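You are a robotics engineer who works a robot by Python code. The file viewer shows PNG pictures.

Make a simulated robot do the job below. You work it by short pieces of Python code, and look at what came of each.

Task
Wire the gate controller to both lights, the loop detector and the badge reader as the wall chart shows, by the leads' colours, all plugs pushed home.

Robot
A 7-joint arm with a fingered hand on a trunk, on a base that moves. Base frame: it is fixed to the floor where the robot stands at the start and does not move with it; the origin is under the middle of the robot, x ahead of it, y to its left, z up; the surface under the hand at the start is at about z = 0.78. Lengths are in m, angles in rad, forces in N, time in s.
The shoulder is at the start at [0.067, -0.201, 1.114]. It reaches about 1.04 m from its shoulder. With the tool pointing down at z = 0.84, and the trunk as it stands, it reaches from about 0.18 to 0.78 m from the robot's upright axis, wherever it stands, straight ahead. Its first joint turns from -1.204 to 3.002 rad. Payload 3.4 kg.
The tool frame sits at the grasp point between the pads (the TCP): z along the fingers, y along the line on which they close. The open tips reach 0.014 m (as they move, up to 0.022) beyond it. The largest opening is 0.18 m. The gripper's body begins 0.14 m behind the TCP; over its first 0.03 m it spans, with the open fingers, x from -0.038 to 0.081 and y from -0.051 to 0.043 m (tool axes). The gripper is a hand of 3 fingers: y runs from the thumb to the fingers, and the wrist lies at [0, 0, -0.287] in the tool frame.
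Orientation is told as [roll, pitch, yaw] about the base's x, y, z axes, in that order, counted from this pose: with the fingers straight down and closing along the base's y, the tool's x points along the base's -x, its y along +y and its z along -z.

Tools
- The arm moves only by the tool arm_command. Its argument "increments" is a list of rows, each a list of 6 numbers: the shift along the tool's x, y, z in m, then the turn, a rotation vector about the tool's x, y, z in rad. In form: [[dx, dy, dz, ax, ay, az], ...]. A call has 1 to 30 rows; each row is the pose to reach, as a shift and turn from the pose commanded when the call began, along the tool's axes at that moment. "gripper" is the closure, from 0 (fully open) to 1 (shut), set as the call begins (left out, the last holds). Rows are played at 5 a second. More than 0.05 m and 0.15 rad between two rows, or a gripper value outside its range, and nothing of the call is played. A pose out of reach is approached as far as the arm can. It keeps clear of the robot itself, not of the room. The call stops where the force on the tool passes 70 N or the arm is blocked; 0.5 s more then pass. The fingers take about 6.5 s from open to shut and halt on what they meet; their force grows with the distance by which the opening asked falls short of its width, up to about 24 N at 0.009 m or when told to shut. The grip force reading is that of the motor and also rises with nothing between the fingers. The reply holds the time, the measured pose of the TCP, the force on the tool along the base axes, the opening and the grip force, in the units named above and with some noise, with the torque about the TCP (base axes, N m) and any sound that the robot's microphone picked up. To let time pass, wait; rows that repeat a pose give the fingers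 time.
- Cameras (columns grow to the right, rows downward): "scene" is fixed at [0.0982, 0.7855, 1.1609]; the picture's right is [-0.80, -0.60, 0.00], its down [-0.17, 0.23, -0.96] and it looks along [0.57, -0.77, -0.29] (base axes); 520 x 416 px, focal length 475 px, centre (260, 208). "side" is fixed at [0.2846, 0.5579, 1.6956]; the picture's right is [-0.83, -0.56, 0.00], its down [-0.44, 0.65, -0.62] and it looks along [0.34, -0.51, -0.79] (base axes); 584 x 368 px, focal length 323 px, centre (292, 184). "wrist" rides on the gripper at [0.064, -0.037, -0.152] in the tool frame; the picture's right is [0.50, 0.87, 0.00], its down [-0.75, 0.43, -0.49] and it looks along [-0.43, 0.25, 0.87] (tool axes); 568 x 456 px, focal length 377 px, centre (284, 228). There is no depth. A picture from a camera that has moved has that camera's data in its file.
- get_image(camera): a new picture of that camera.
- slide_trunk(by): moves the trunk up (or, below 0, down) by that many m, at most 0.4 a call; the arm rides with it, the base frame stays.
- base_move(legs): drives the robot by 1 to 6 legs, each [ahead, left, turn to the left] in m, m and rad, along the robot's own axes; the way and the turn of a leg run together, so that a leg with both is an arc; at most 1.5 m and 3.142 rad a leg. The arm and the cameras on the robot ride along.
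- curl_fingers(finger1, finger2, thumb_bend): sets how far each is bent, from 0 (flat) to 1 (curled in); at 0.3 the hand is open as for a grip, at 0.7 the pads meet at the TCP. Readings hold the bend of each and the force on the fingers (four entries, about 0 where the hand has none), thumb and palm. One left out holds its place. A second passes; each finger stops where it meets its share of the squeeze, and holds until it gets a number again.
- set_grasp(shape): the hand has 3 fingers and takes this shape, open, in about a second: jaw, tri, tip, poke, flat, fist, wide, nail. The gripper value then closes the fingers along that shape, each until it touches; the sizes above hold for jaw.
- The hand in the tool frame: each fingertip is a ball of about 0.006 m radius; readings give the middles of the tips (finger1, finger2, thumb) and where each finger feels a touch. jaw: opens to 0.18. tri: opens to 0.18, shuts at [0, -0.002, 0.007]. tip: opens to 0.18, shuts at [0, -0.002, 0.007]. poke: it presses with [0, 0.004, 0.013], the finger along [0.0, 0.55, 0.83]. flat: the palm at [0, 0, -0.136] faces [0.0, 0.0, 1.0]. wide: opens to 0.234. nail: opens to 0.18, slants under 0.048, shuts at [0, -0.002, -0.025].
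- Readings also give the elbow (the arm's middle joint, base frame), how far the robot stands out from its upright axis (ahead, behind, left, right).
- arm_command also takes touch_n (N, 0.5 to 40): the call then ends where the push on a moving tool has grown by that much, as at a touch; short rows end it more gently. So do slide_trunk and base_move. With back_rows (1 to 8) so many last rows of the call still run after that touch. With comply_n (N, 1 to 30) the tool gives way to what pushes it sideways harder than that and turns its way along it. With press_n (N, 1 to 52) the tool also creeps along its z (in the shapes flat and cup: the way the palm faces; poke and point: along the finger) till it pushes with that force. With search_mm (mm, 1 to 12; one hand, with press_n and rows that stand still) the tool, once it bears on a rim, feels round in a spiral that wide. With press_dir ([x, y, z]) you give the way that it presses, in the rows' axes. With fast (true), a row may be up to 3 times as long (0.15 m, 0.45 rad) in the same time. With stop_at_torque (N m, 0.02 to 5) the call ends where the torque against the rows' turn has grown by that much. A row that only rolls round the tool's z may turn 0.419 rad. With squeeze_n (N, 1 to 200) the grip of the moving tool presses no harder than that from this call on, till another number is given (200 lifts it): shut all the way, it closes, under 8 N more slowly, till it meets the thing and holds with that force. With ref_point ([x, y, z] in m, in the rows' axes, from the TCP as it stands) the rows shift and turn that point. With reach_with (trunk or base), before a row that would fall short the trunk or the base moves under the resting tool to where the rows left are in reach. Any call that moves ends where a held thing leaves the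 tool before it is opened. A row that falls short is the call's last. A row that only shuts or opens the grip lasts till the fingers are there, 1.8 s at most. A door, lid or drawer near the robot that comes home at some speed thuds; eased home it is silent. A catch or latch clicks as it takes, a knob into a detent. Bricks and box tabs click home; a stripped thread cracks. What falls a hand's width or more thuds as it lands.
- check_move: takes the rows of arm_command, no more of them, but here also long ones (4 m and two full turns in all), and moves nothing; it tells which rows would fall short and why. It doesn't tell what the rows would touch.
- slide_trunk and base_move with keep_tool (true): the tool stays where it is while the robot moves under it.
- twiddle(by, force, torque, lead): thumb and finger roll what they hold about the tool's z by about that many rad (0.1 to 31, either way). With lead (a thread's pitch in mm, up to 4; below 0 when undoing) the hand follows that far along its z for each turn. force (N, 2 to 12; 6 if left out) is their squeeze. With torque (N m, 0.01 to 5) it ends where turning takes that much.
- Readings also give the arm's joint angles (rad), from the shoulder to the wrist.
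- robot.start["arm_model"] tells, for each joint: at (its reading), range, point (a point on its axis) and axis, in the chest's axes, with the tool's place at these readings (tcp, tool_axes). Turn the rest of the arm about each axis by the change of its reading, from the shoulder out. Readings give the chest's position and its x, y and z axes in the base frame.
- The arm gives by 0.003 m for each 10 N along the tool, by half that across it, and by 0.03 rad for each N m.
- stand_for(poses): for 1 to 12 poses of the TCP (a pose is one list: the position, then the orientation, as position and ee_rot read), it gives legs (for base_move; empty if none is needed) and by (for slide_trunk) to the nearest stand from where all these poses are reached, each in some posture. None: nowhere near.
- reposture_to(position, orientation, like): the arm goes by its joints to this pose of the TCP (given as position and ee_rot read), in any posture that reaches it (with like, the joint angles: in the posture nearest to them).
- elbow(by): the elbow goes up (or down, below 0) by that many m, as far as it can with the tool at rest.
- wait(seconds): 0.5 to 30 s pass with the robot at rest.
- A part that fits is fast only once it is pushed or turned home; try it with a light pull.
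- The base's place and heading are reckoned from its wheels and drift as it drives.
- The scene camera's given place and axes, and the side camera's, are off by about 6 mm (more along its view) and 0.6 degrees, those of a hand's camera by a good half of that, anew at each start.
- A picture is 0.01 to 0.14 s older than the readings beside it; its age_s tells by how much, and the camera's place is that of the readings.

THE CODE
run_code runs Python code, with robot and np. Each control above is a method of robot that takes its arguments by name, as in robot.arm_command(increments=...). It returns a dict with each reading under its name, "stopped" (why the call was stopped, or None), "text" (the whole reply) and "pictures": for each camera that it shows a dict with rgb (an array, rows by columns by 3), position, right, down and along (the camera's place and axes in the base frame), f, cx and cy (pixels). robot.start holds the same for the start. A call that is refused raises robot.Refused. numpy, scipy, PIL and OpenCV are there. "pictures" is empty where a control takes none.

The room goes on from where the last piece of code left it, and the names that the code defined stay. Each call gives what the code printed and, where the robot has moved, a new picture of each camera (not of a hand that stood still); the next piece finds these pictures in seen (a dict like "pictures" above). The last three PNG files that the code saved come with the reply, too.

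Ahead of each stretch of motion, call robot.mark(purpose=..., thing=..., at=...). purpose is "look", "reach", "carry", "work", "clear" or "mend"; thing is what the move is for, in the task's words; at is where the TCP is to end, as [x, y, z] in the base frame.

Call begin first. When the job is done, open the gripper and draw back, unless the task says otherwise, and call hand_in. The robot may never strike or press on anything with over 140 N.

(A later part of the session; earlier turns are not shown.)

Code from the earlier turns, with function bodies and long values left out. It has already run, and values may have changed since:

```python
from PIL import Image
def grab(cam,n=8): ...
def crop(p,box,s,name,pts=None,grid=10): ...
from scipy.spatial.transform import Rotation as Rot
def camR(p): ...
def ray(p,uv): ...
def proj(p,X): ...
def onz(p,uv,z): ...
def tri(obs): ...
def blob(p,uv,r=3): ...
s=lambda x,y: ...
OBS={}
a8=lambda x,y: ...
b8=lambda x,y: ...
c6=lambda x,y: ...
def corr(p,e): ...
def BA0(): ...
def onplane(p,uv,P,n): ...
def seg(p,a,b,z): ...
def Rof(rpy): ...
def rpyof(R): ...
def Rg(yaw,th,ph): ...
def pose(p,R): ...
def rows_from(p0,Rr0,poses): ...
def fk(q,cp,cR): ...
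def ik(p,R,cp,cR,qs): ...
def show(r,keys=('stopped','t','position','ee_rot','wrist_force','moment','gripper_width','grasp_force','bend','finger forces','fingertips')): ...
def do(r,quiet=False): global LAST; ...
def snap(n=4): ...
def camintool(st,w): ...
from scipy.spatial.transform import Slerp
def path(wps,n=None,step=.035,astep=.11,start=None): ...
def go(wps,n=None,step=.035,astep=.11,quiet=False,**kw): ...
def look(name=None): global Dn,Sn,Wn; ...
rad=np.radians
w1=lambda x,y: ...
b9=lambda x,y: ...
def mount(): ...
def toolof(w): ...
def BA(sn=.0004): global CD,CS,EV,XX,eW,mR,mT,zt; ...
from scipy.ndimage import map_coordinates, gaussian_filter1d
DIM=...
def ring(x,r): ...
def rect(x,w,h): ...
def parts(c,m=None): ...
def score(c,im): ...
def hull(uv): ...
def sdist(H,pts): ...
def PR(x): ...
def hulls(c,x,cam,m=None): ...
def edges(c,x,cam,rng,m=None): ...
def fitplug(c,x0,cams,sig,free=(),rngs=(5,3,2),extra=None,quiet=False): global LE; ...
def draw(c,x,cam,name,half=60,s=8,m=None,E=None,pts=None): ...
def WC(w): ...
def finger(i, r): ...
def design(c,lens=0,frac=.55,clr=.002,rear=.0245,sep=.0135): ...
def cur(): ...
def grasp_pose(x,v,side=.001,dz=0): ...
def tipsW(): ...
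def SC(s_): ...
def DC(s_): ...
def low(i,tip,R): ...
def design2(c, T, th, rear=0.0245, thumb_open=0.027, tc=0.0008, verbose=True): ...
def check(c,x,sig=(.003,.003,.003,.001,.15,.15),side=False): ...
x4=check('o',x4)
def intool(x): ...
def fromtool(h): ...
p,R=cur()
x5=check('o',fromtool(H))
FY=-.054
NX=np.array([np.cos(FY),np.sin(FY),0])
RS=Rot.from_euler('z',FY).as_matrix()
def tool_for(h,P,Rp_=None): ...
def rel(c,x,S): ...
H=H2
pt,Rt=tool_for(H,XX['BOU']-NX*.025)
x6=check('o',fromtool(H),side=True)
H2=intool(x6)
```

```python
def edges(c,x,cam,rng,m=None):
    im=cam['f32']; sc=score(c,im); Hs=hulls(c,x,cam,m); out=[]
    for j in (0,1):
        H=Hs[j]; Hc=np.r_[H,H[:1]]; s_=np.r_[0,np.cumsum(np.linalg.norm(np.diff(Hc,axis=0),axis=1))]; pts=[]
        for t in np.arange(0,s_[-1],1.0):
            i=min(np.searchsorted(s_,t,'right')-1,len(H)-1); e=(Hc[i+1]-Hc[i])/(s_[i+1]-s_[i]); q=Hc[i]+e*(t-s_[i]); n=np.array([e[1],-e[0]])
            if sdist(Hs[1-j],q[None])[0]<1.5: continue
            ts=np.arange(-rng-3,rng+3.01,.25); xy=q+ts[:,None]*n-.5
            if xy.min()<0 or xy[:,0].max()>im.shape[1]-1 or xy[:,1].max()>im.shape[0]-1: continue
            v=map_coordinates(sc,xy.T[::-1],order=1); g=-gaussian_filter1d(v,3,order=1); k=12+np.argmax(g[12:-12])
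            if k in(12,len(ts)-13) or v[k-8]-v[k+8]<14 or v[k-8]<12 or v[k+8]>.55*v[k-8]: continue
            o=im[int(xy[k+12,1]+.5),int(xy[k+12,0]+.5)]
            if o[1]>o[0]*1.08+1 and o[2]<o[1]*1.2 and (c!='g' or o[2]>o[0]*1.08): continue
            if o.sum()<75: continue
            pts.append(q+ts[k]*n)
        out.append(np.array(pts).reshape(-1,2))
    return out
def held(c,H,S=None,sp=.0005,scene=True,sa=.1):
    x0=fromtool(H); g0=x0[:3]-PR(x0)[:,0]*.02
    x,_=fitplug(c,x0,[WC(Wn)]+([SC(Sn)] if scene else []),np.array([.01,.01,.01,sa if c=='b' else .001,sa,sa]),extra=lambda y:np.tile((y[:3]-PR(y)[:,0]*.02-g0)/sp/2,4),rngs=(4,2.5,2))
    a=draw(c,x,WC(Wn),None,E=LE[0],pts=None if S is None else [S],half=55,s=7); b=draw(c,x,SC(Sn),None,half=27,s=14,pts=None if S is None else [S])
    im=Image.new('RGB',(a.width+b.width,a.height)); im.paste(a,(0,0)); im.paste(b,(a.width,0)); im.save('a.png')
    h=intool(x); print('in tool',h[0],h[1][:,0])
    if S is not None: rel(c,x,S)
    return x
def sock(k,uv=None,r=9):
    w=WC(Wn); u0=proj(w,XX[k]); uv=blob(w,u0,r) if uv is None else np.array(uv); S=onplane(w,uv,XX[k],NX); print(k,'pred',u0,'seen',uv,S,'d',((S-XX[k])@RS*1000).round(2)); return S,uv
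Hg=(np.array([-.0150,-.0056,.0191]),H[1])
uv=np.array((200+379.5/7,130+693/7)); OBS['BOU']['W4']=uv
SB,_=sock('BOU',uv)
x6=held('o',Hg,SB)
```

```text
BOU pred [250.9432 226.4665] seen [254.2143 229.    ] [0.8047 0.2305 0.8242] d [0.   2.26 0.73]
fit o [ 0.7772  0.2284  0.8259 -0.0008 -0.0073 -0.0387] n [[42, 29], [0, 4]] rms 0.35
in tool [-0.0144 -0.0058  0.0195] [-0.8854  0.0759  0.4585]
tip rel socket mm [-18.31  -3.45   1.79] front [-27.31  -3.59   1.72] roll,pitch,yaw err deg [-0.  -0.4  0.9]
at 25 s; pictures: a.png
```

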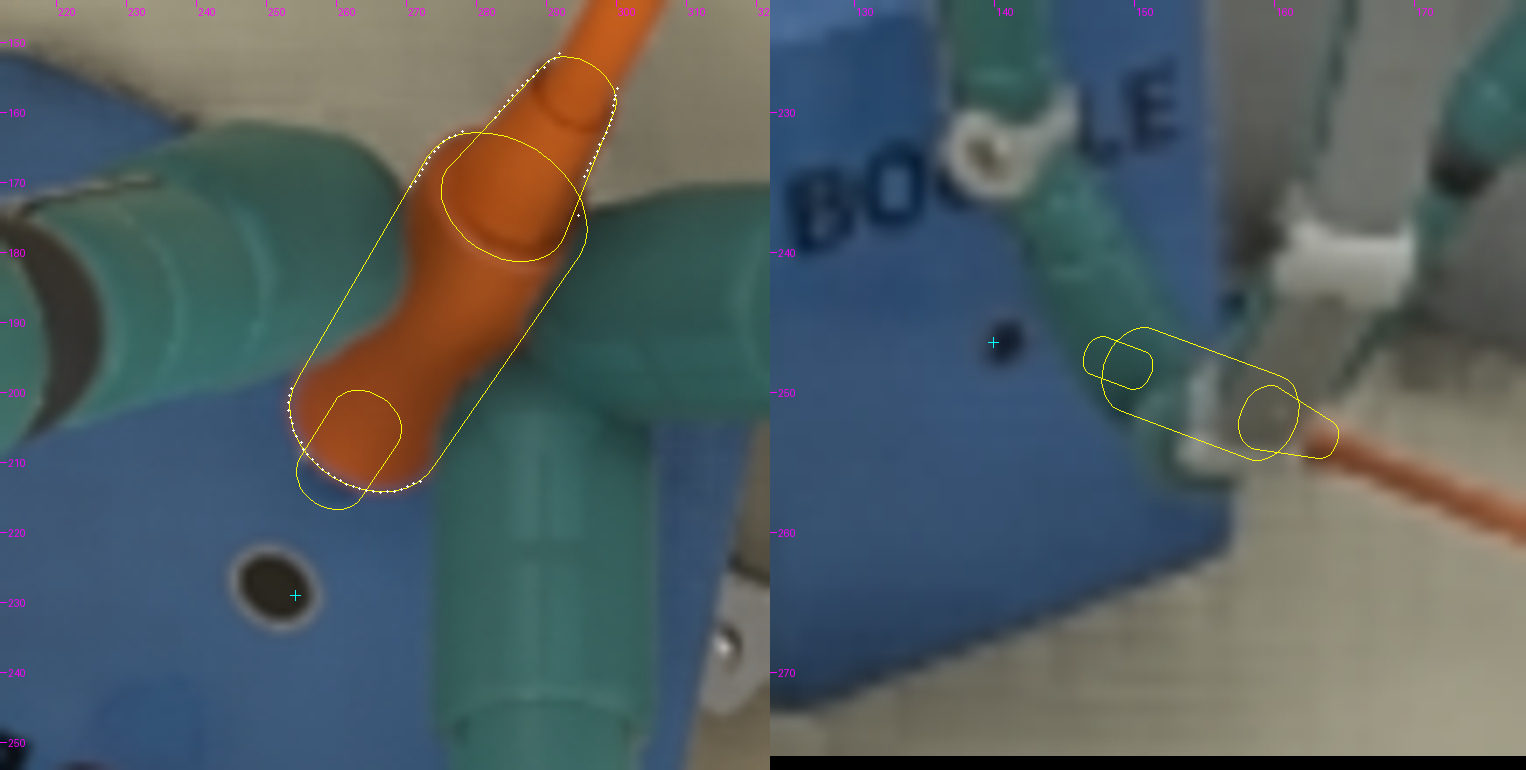

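```python
SB,uv=sock('BOU'); OBS['BOU']['W4']=uv
rel('o',x6,SB); H=intool(x6)
pt,Rt=tool_for(H,SB-NX*(.009+.004))
go([(pt,Rt)],n=4); look()
x7=held('o',H,SB); print(cur()[0]-pt)
```

```text
BOU pred [250.9432 226.4665] seen [251.3025 227.9331] [0.8046 0.2287 0.8243] d [0.   0.46 0.83]
tip rel socket mm [-18.31  -1.65   1.69] front [-27.31  -1.79   1.62] roll,pitch,yaw err deg [-0.  -0.4  0.9]
t: 26.5 | position: [0.7709, 0.2375, 0.836] | ee_rot: [0.04, -0.473, -0.151] | wrist_force: [0.0, -0.1, -1.1] | moment: [-0.01, -0.02, 0.01] | gripper_width: 0.0049 | grasp_force: 6.6 | bend: [0.7, 0.71, 0.67] | finger forces: [6.0, 0.0, 0.0, 0.0, 7.9, 0.0] | fingertips: [[0.0062, 0.003, 0.0069], [-0.0029, 0.0025, 0.0065], [0.0004, -0.0157, 0.0095]] | touch: [[0.0041, 0.0, 0.0079], -, [0.0011, -0.0132, 0.0098]] | elbow: [0.4432, -0.0616, 1.0328] | joints allow a turn about the tool's z of: [3.84, -2.967]
cam in tool [ 0.0643 -0.0362 -0.152 ] [-0.4665 -0.2702  1.0238]
fit o [ 0.7914  0.2303  0.8256  0.0069 -0.0265 -0.0613] n [[35, 32], [0, 3]] rms 0.29
in tool [-0.0144 -0.0059  0.0192] [-0.8974  0.0726  0.4352]
tip rel socket mm [-4.2   0.81  1.56] front [-13.2    0.87   1.32] roll,pitch,yaw err deg [ 0.4 -1.5 -0.4]
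[0.0001 0.0009 0.0011]
at 27 s; pictures: scene, wrist, side, a.png
```

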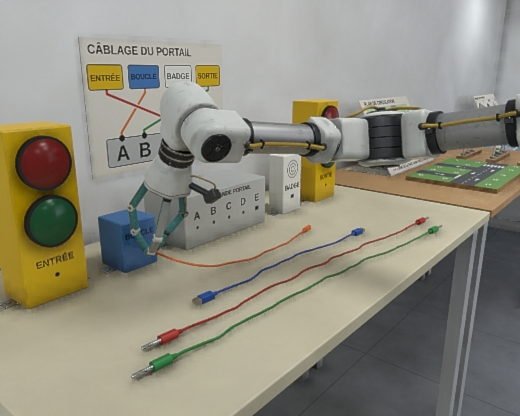

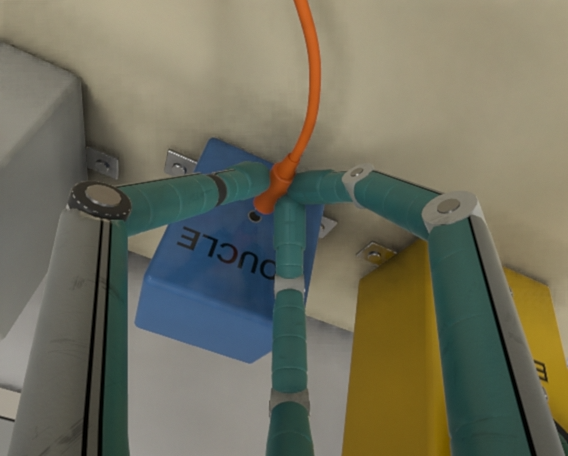

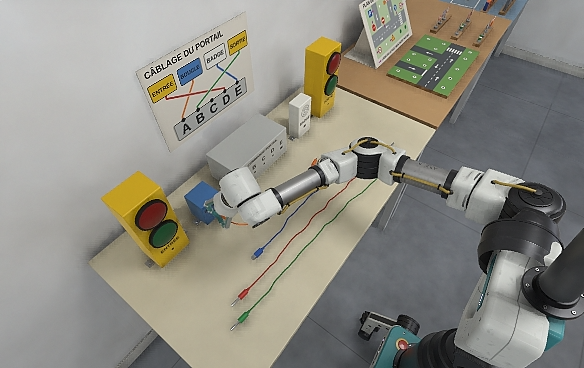

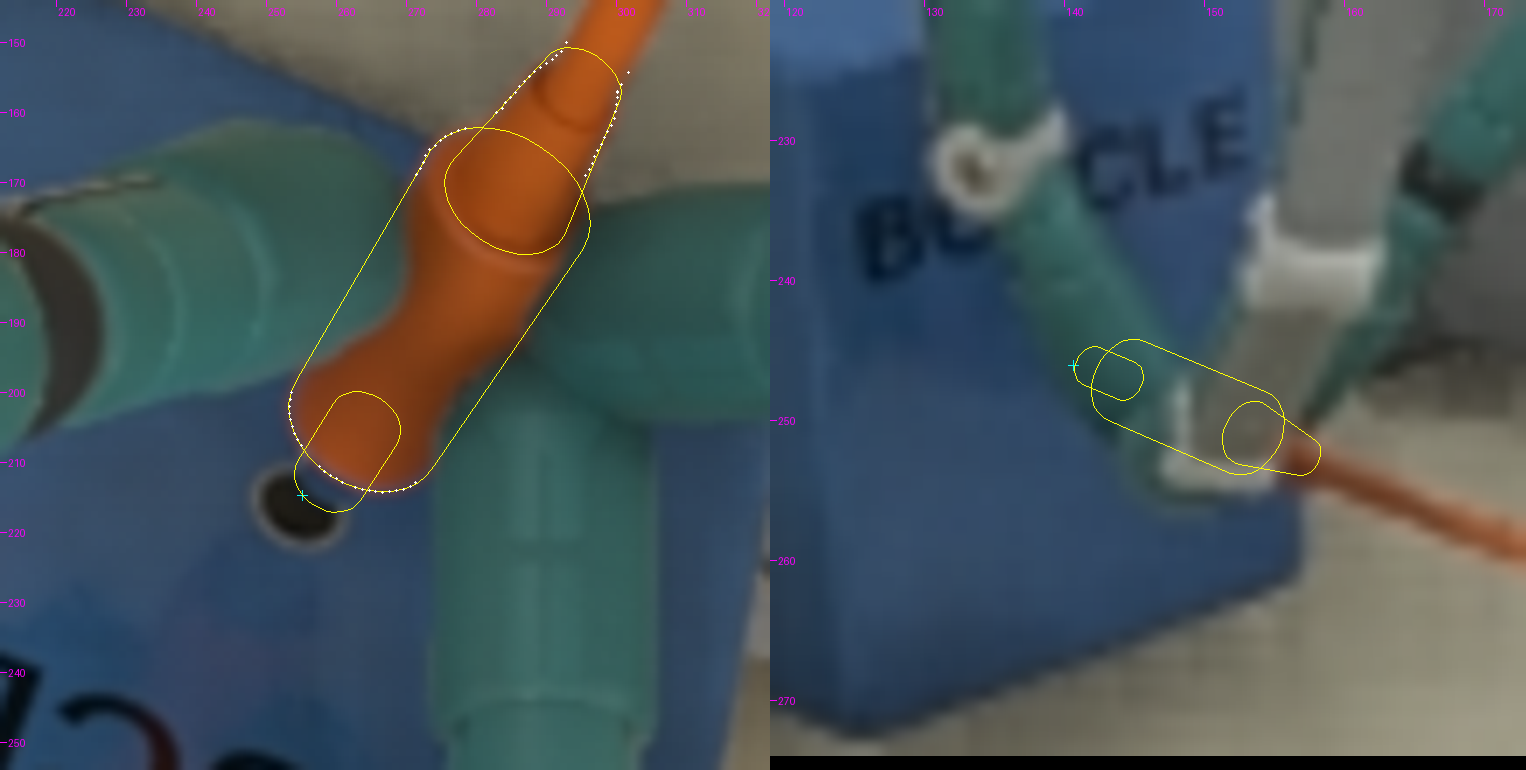

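```python
SB,_=sock('BOU',(254.9,216.0)); rel('o',x7,SB)
def tiprel(c,x,S): return (x[:3]+PR(x)[:,0]*DIM[c]['pl']-S)@RS
def mv(ds,**kw):
    p,R=cur(); r=do(robot.arm_command(increments=rows_from(p,R,[(p+RS@(np.array(d)/1000),R) for d in ds]),**kw)); p2,R2=cur()
    print('moved mm',((p2-p)@RS*1000).round(2),'rot deg',np.degrees(Rot.from_matrix(R2@R.T).as_rotvec()).round(2)); return r
e=tiprel('o',x7,SB)*1000; H=intool(x7)
robot.mark(purpose='work',thing='orange plug into BOUCLE',at=list(map(float,cur()[0]+NX*.013)))
mv([[1,-e[1],-e[2]]]+[[a,-e[1],-e[2]] for a in (2,3,4,5,6,7)],touch_n=4); look()
x8=held('o',H,SB)
```

```text
BOU pred [254.7911 213.317 ] seen [254.9 216. ] [0.8046 0.2287 0.8251] d [-0.    0.49  1.63]
tip rel socket mm [-4.2   0.78  0.77] front [-13.2    0.84   0.53] roll,pitch,yaw err deg [ 0.4 -1.5 -0.4]
t: 28.3 | position: [0.7768, 0.237, 0.8346] | ee_rot: [0.04, -0.469, -0.151] | wrist_force: [-2.2, 0.7, 0.1] | moment: [0.0, 0.03, -0.02] | gripper_width: 0.0047 | grasp_force: 10.7 | bend: [0.7, 0.71, 0.67] | finger forces: [6.4, 7.5, 0.0, 0.1, 7.3, 0.1] | fingertips: [[0.0047, 0.0012, 0.0075], [-0.0029, 0.0025, 0.0065], [0.0004, -0.0157, 0.0095]] | touch: [[0.004, -0.0001, 0.0074], [-0.0017, -0.0002, 0.0093], [0.0011, -0.0127, 0.0098]] | elbow: [0.4425, -0.0558, 1.0302] | joints allow a turn about the tool's z of: [3.84, -2.967]
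moved mm [ 6.32  0.34 -2.81] rot deg [0.   0.14 0.04]
cam in tool [ 0.0649 -0.0357 -0.1504] [-0.4674 -0.2714  1.0225]
fit o [ 0.7971  0.2304  0.8233  0.0068 -0.0693 -0.044 ] n [[38, 34], [0, 5]] rms 0.3
in tool [-0.0141 -0.0058  0.0183] [-0.9147  0.0904  0.394 ]
tip rel socket mm [ 1.44  1.39 -1.1 ] front [-7.54  1.3  -1.72] roll,pitch,yaw err deg [ 0.4 -4.   0.6]
at 28 s; pictures: scene, wrist, side, a.png
```

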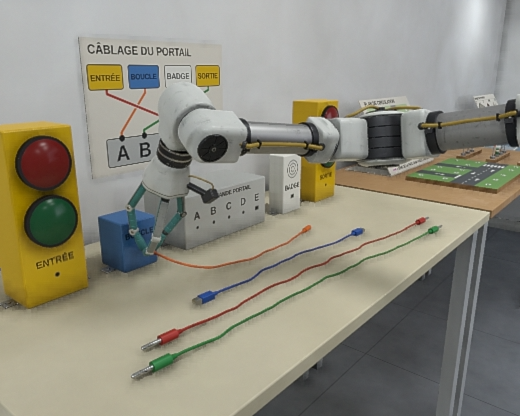

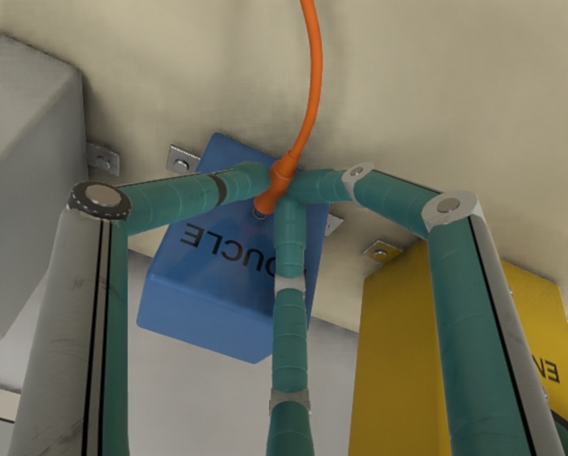

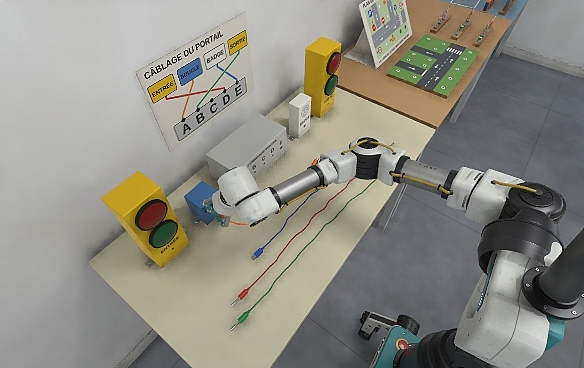

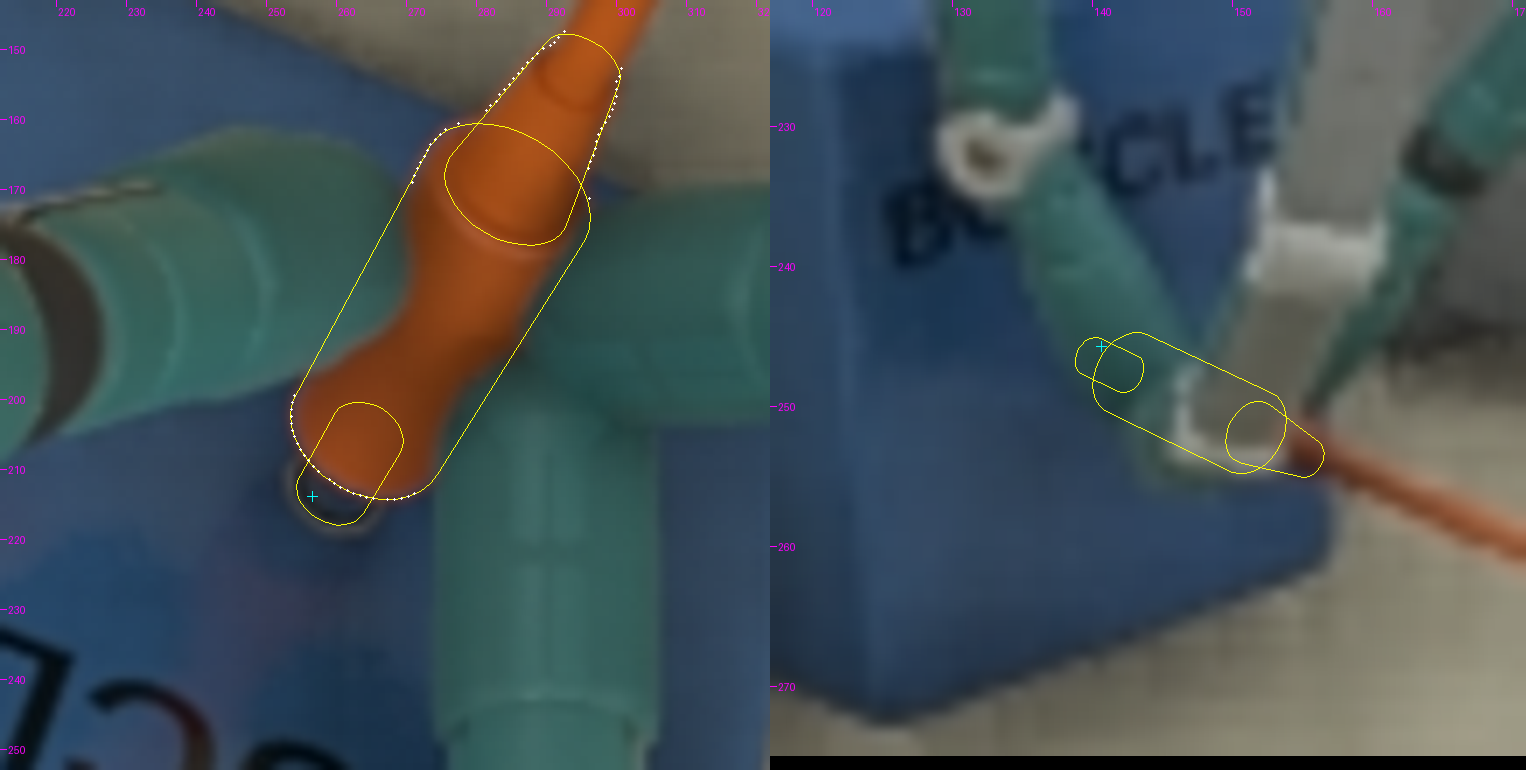

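```python
Wprev=Wn; H=intool(x8)
mv([[.5,0,.8]]+[[a,0,.8] for a in (1.5,2.5,3.5,4.5,5.5)],touch_n=6); look()
x9=held('o',H,SB)
```

```text
t: 29.8 | position: [0.7811, 0.237, 0.8363] | ee_rot: [0.04, -0.469, -0.151] | wrist_force: [-6.4, -1.2, 0.3] | moment: [-0.02, 0.08, -0.06] | gripper_width: 0.0047 | grasp_force: 6.8 | bend: [0.7, 0.71, 0.67] | finger forces: [6.2, 0.0, 0.0, 0.0, 7.1, 0.0] | fingertips: [[0.0073, 0.002, 0.0068], [-0.0015, 0.0022, 0.0063], [0.0004, -0.0157, 0.0095]] | touch: [[0.0053, 0.0, 0.0079], -, [0.0004, -0.0125, 0.01]] | elbow: [0.4447, -0.0554, 1.0339] | joints allow a turn about the tool's z of: [3.84, -2.967]
moved mm [ 4.65 -2.2   2.44] rot deg [-0.02  0.06 -0.09]
cam in tool [ 0.0639 -0.0378 -0.151 ] [-0.4657 -0.2714  1.0237]
fit o [ 0.8007  0.2278  0.8246  0.0064 -0.0586 -0.0609] n [[41, 34], [0, 4]] rms 0.41
in tool [-0.0127 -0.0061  0.019 ] [-0.9122  0.0749  0.4029]
tip rel socket mm [ 5.16 -1.15  0.03] front [-3.83 -1.09 -0.5 ] roll,pitch,yaw err deg [ 0.4 -3.4 -0.4]
at 30 s; pictures: scene, wrist, side, a.png
```

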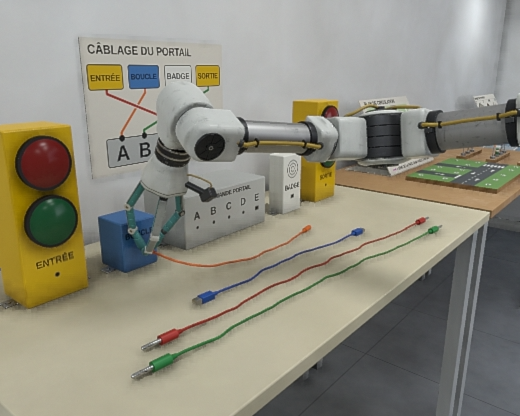

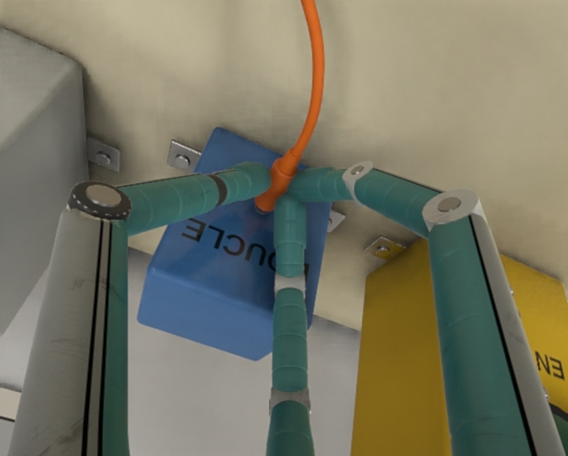

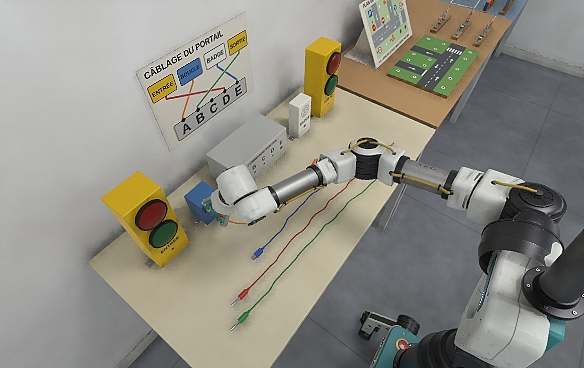

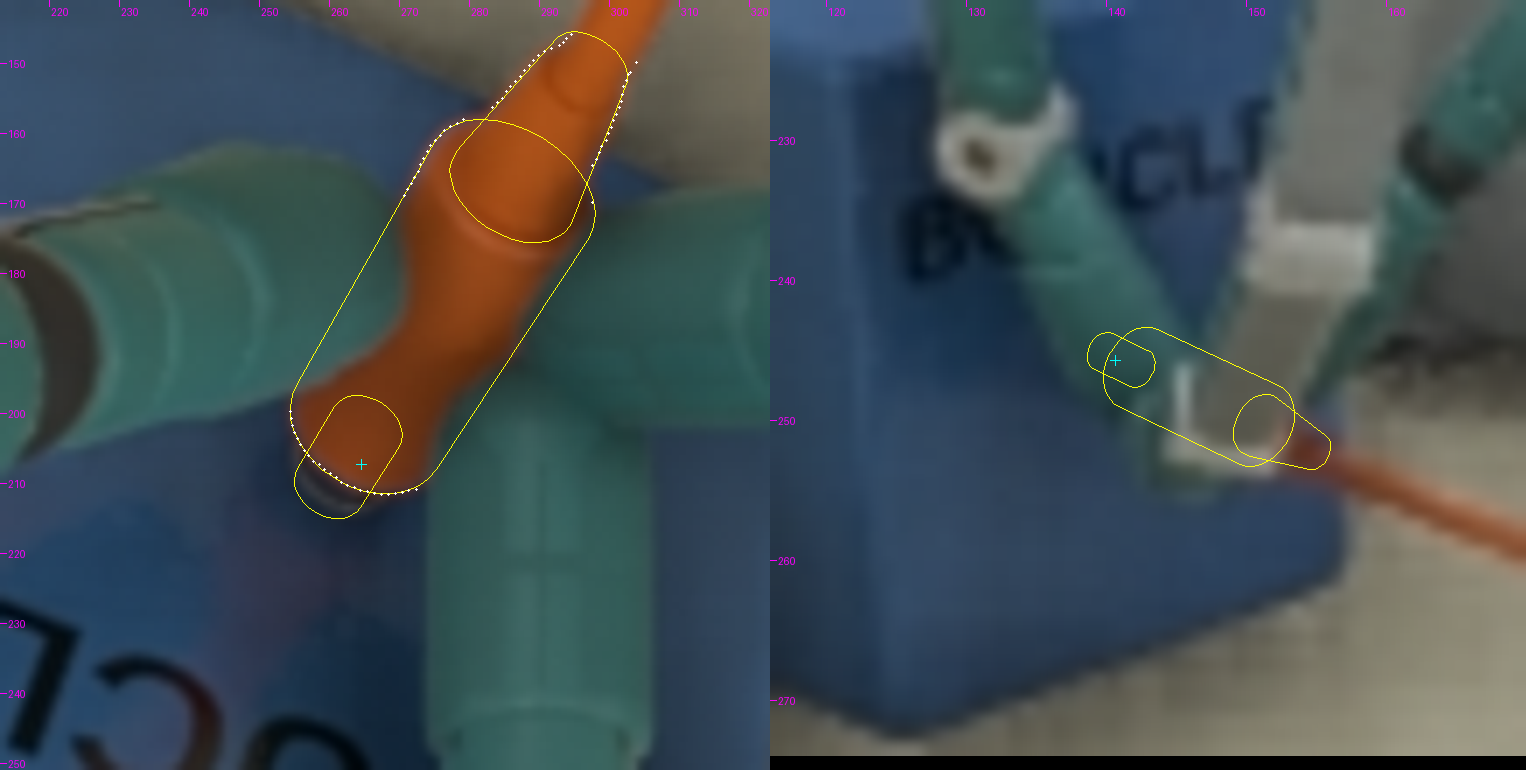

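```python
H=intool(x9)
mv([[a,0,.2] for a in (1,2,3,4,5,6,7)],touch_n=7,squeeze_n=18); look()
x10=held('o',H,SB,sp=.001)
crop(Sn,(100,170,220,280),9,'b.png')
```

```text
t: 31.6 | position: [0.7852, 0.2372, 0.8377] | ee_rot: [0.041, -0.477, -0.147] | wrist_force: [-2.2, -1.2, 0.6] | moment: [-0.05, 0.0, 0.01] | gripper_width: 0.001 | grasp_force: 2.3 | bend: [0.69, 0.72, 0.68] | finger forces: [0.0, 1.5, 0.1, 0.0, 4.0, 0.0] | fingertips: [[0.0085, 0.0012, 0.0085], [-0.0004, -0.002, 0.0043], [0.0, -0.013, 0.0079]] | touch: [-, [-0.0321, 0.0143, -0.0172], [0.0014, -0.0109, 0.0111]] | elbow: [0.4445, -0.0519, 1.0365] | joints allow a turn about the tool's z of: [3.84, -2.967] | stopped in row 6: the held thing left the tool; the commanded pose is now the measured one
moved mm [3.4  1.61 2.8 ] rot deg [ 0.01 -0.48  0.22]
cam in tool [ 0.064  -0.0366 -0.1526] [-0.4659 -0.2718  1.0244]
fit o [ 0.8021  0.2272  0.8279  0.007  -0.1749 -0.1186] n [[18, 12], [0, 2]] rms 0.59
in tool [-0.0112 -0.0085  0.0177] [-0.9534  0.0174  0.3011]
tip rel socket mm [ 6.44 -2.22  4.43] front [-2.4  -1.65  2.86] roll,pitch,yaw err deg [  0.4 -10.   -3.7]
at 32 s; pictures: scene, wrist, side, a.png, b.png
```

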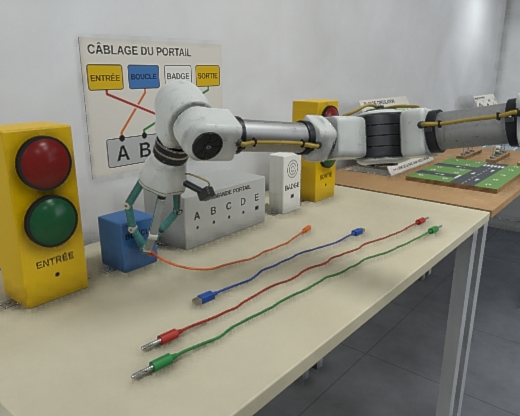

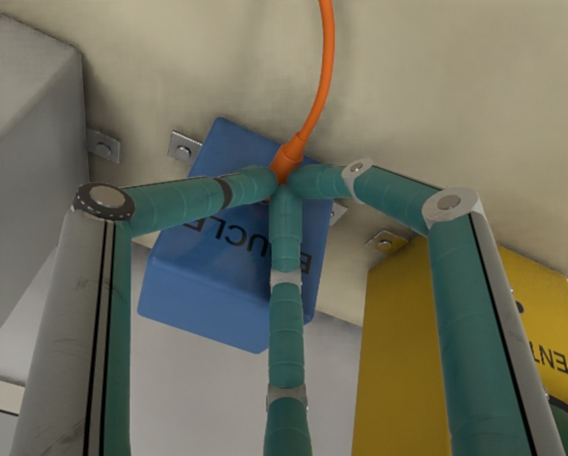

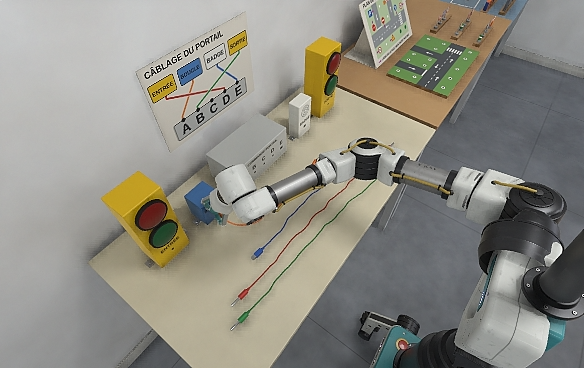

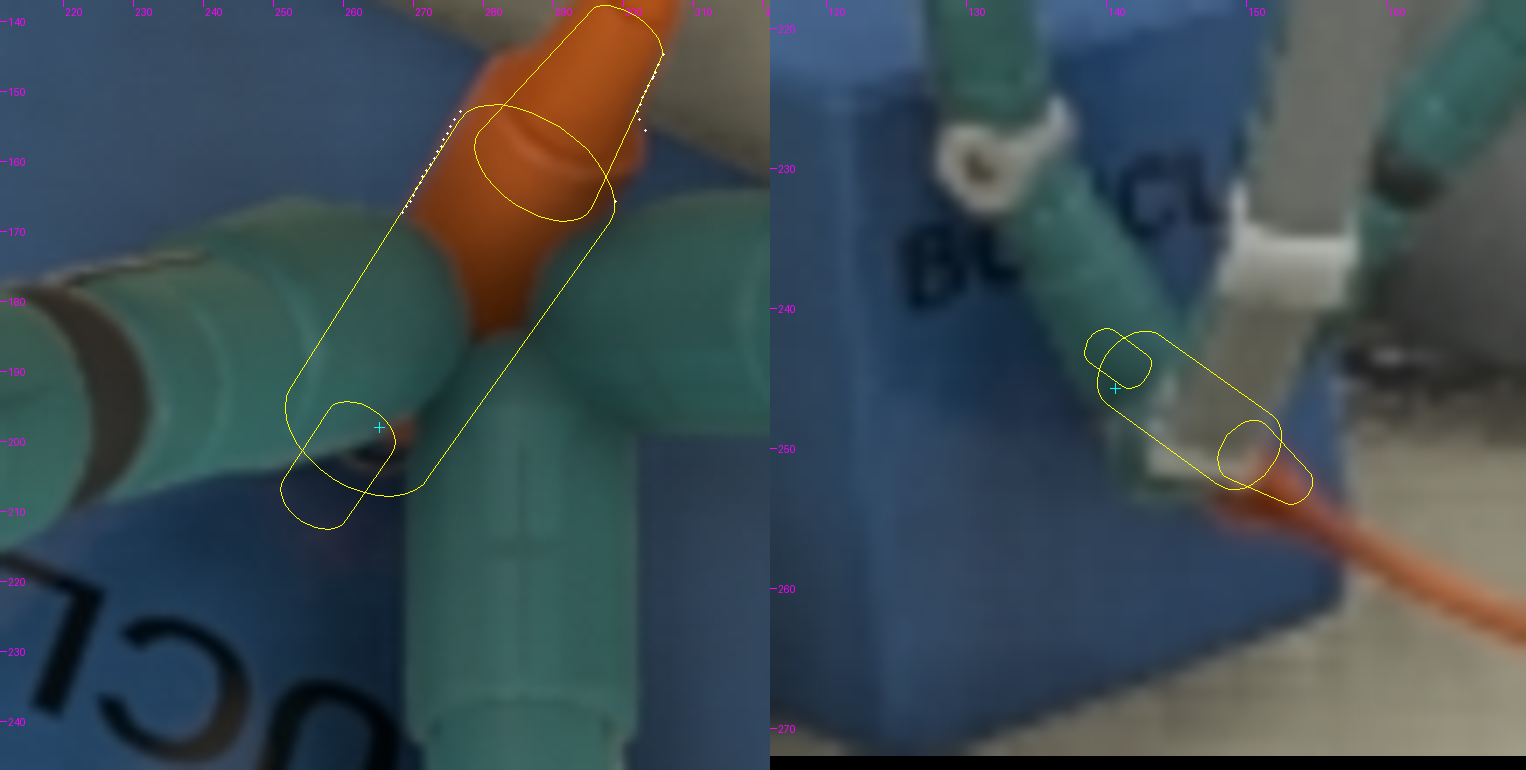

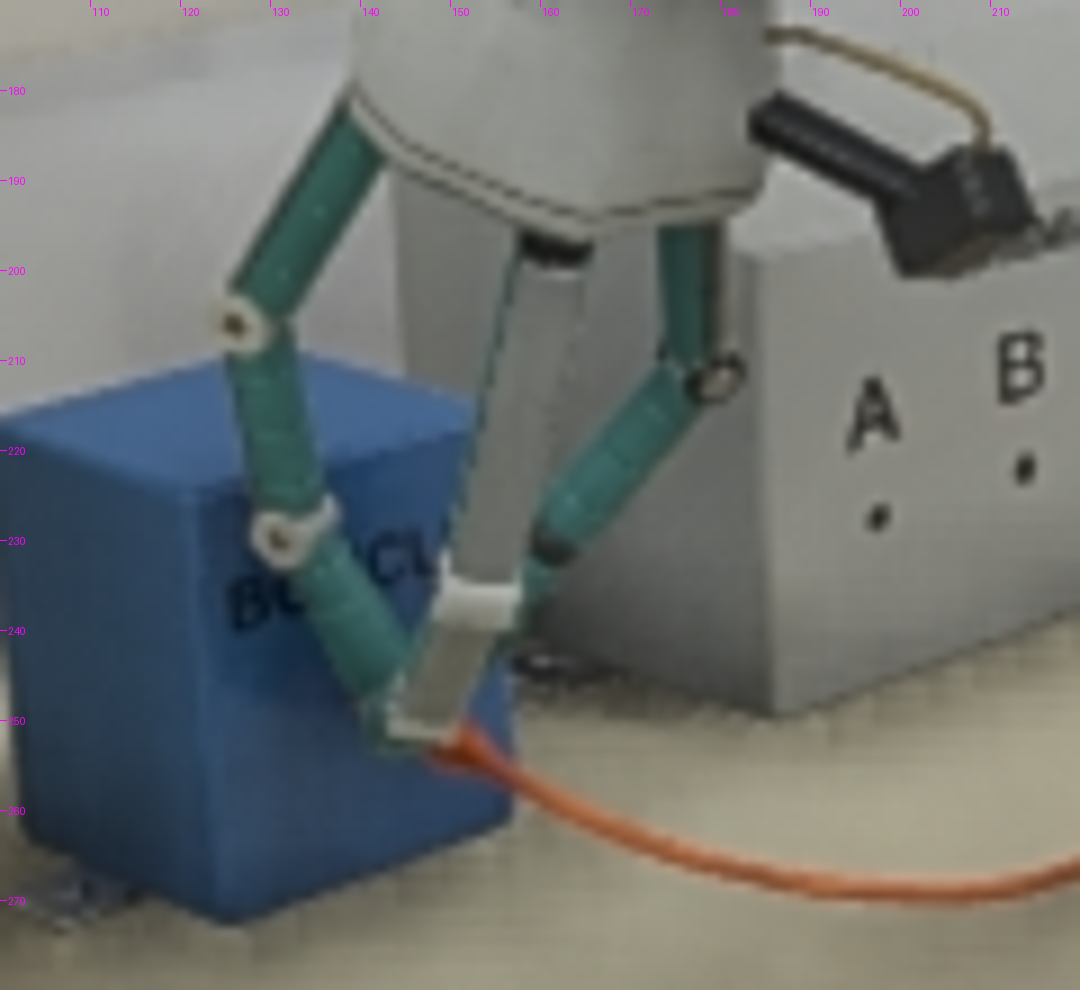

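```python
x0=np.r_[SB-NX*.006+[0,0,-.001],0,-.1,FY]
def inhole(c,S,s_=.0007):
    def f(y):
        a=PR(y)[:,0]; t=((S-y[:3])@NX)/(a@NX); return np.tile(((y[:3]+a*t-S)@RS)[1:]/s_/2,4)
    return f
x10,_=fitplug('o',x0,[WC(Wn)],np.array([.004,.004,.004,.001,.2,.2]),extra=inhole('o',SB),rngs=(8,5,3,2))
draw('o',x10,WC(Wn),'a.png',E=LE[0],pts=[SB],half=70,s=7); draw('o',x10,SC(Sn),'b.png',half=30,s=14); rel('o',x10,SB)
p,R=cur(); print((p+R@[-0.0321, 0.0143, -0.0172]-SB)@RS, (tipsW()-SB)@RS)
```

```text
fit o [ 0.7999  0.2286  0.8243 -0.     -0.1537 -0.0822] n [[38, 40]] rms 0.33
tip rel socket mm [ 4.22 -0.6   0.67] front [-4.67 -0.35 -0.71] roll,pitch,yaw err deg [-0.  -8.8 -1.6]
[0.0016 0.0194 0.0442] [[-0.0233  0.0097  0.0022]
 [-0.0177  0.0057  0.0099]
 [-0.0172 -0.0052  0.0062]]
at 32 s; pictures: a.png, b.png
```

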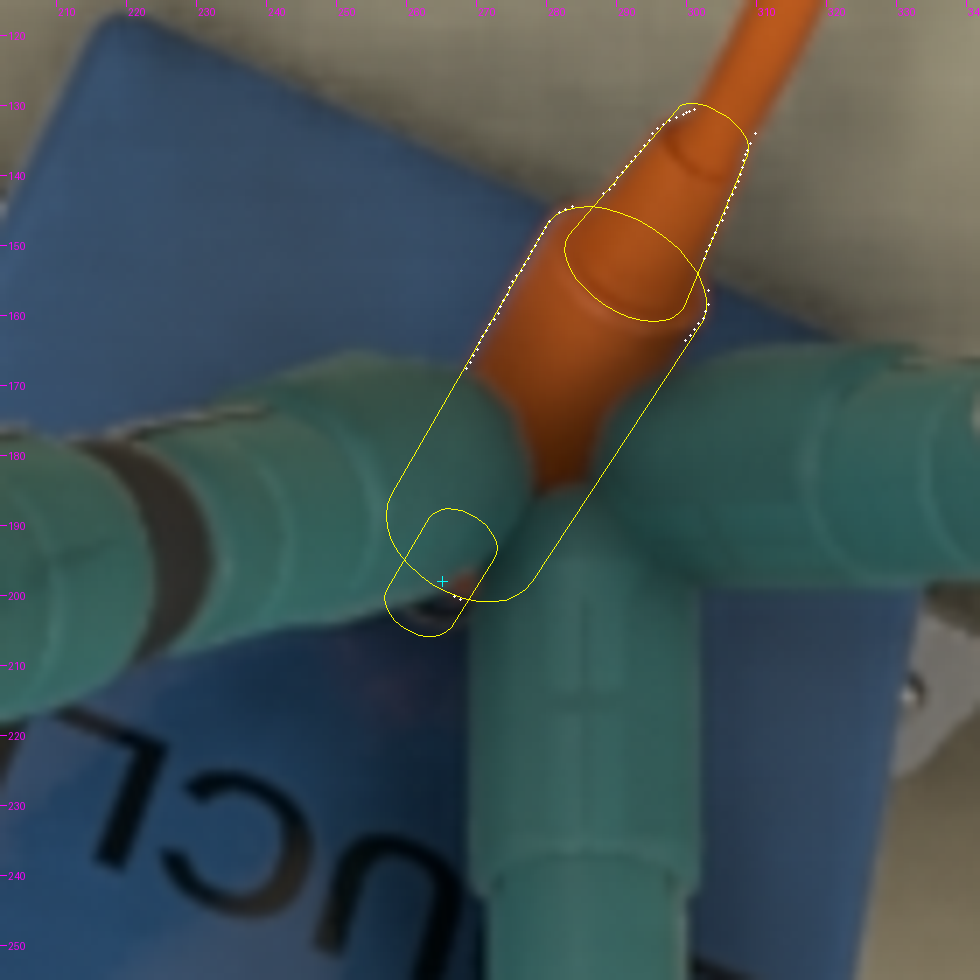

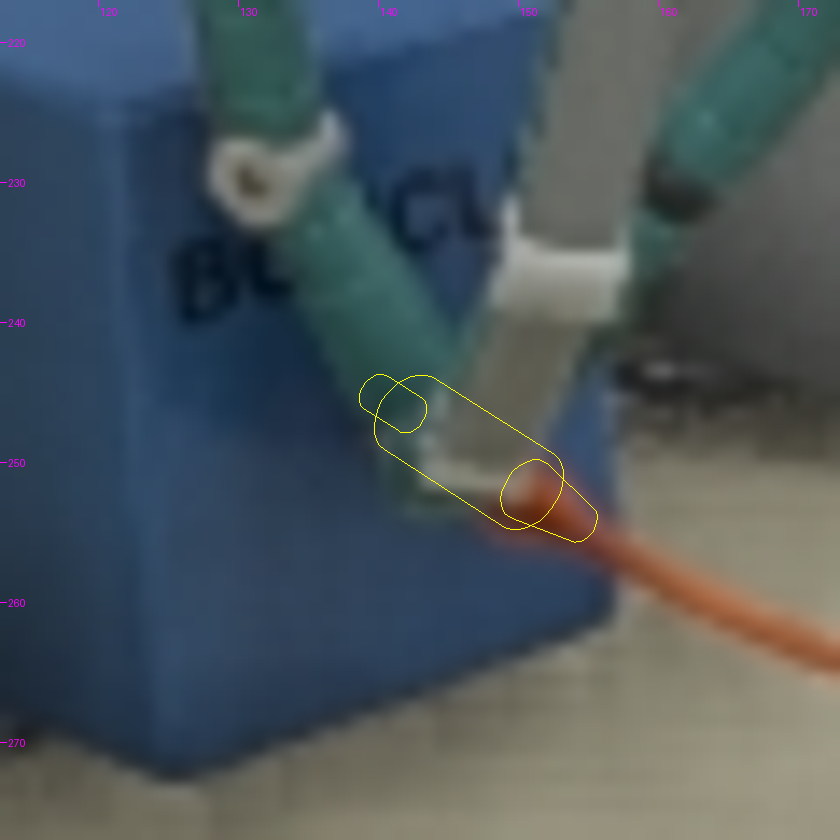

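```python
robot.mark(purpose='mend',thing='orange plug into BOUCLE',at=[.777,.238,.826])
do(robot.curl_fingers(finger1=.70,finger2=.712,thumb_bend=.62)); look()
x11,_=fitplug('o',x10,[WC(Wn)],np.array([.004,.004,.004,.001,.2,.2]),extra=inhole('o',SB),rngs=(8,5,3,2))
draw('o',x11,WC(Wn),'a.png',E=LE[0],pts=[SB],half=70,s=7); draw('o',x11,SC(Sn),'b.png',half=30,s=14); rel('o',x11,SB)
```

```text
t: 33.0 | position: [0.7841, 0.237, 0.8383] | ee_rot: [0.042, -0.479, -0.149] | wrist_force: [-6.7, -1.2, 0.5] | mean force: [-5.89, -1.35, 0.07] | moment: [0.07, -0.21, -0.01] | gripper_width: 0.0166 | grasp_force: 3.0 | bend: [0.69, 0.71, 0.61] | finger forces: [0.1, 6.9, 0.0, 0.0, 0.0, 0.0] | fingertips: [[0.0065, 0.004, 0.0077], [-0.0036, 0.0001, 0.0059], [-0.0006, -0.0266, 0.008]] | touch: [-, [-0.0327, 0.0157, -0.0174], -] | elbow: [0.4418, -0.054, 1.0368]
cam in tool [ 0.0642 -0.0371 -0.1509] [-0.468  -0.2695  1.0237]
fit o [ 0.7993  0.2282  0.8243 -0.     -0.1145 -0.0677] n [[85, 39]] rms 0.22
tip rel socket mm [ 3.67 -0.94  0.3 ] front [-5.27 -0.82 -0.73] roll,pitch,yaw err deg [-0.  -6.6 -0.8]
at 33 s; pictures: scene, wrist, side, a.png, b.png
```

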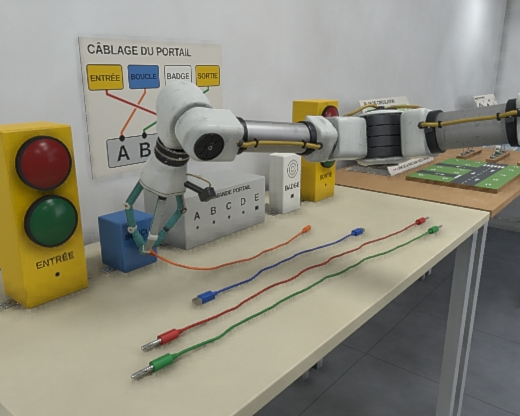

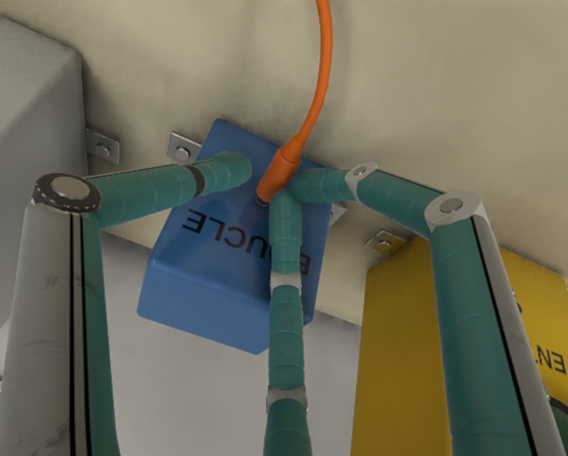

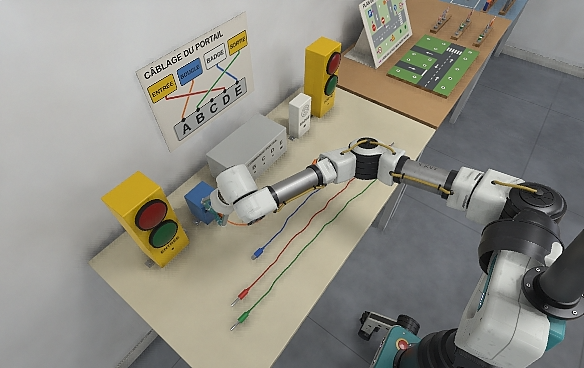

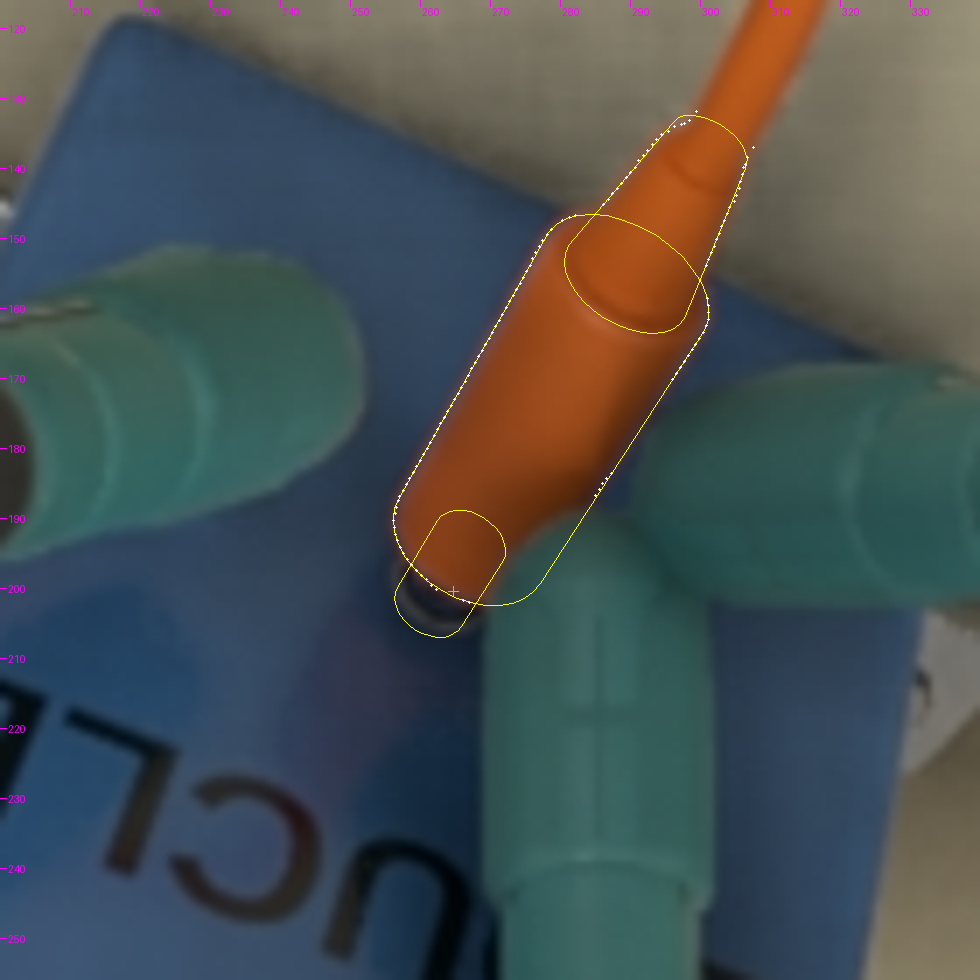

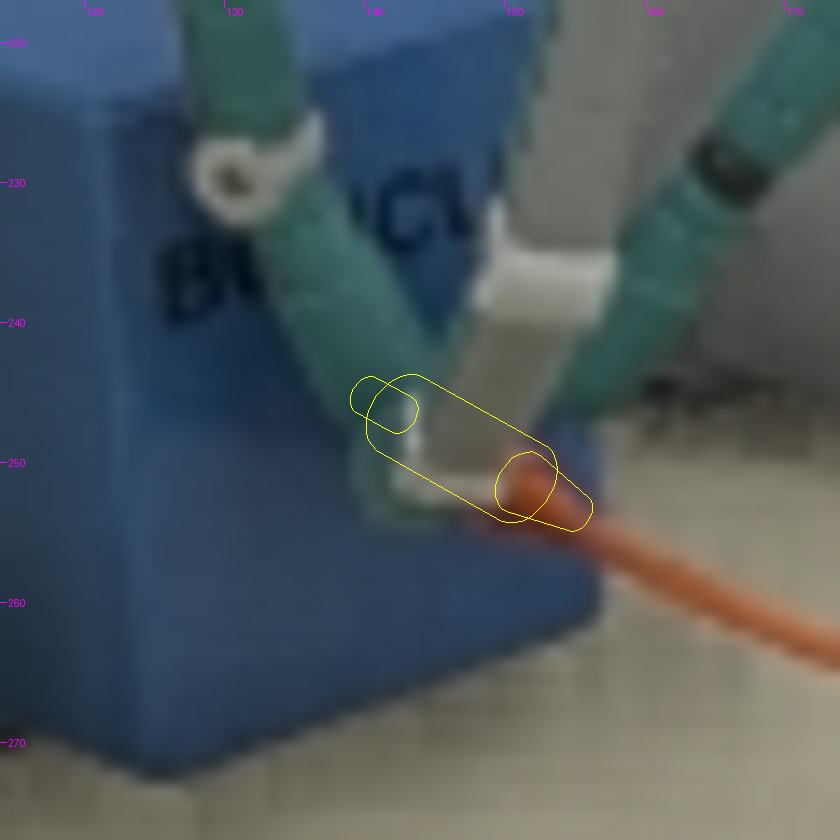

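```python
def deep(c,x,th=40,ax=-.0185,gap=.0005,dz=-.0007):
    Rr=Rg(0,rad(th),0); mid=np.array([0,.0032,.007]); Rp_=DIM[c].get('R',.0068)
    Rx=Rot.from_euler('xyz',[0 if c!='b' else x[3],x[4],x[5]]).as_matrix()
    return x[:3]+Rx@(np.array([ax,Rp_+.006+gap,dz])-Rr@mid),Rx@Rr
pg,Rgp=deep('o',x11,th=38); p,R=cur(); print((pg-p)@RS)
Rm=Slerp([0,1],Rot.from_matrix([R,Rgp]))(.55).as_matrix()
go([(p+RS@[-.006,.005,-.002],Rm),(pg+RS@[0,.001,0],Rgp)],n=7); look()
x12,_=fitplug('o',x11,[WC(Wn)],np.array([.004,.004,.004,.001,.1,.1]),extra=inhole('o',SB,.0015),rngs=(8,5,3,2))
draw('o',x12,WC(Wn),'a.png',E=LE[0],pts=[SB],half=70,s=7); draw('o',x12,SC(Sn),'b.png',half=30,s=14,pts=tipsW()); rel('o',x12,SB)
print('tips in plug',((tipsW()-x12[:3])@PR(x12)*1000).round(1).tolist())
```

```text
[-0.0079  0.0012 -0.0112]
t: 35.6 | position: [0.7789, 0.2393, 0.8272] | ee_rot: [-0.008, -0.769, -0.068] | wrist_force: [0.8, 0.8, 0.2] | moment: [-0.01, 0.0, 0.03] | gripper_width: 0.0134 | grasp_force: 0.3 | bend: [0.7, 0.71, 0.62] | finger forces: [0.0, 1.4, 0.1, 0.0, 0.0, 0.1] | fingertips: [[0.0078, 0.0036, 0.0077], [-0.0038, 0.0028, 0.0062], [-0.0002, -0.0237, 0.0081]] | touch: [-, [-0.0008, 0.0004, 0.0068], -] | elbow: [0.4343, -0.0796, 1.0051] | joints allow a turn about the tool's z of: [4.014, -3.491]
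cam in tool [ 0.0659 -0.0372 -0.1517] [-0.4676 -0.2678  1.0231]
fit o [ 0.7975  0.2295  0.8241 -0.     -0.1312 -0.0427] n [[76, 16]] rms 0.27
tip rel socket mm [1.8  0.54 0.24] front [-7.12  0.44 -0.94] roll,pitch,yaw err deg [-0.  -7.5  0.6]
tips in plug [[-21.5, 12.9, -6.5], [-13.1, 12.0, 1.7], [-15.6, -14.5, -1.8]]
at 36 s; pictures: scene, wrist, side, a.png, b.png
```

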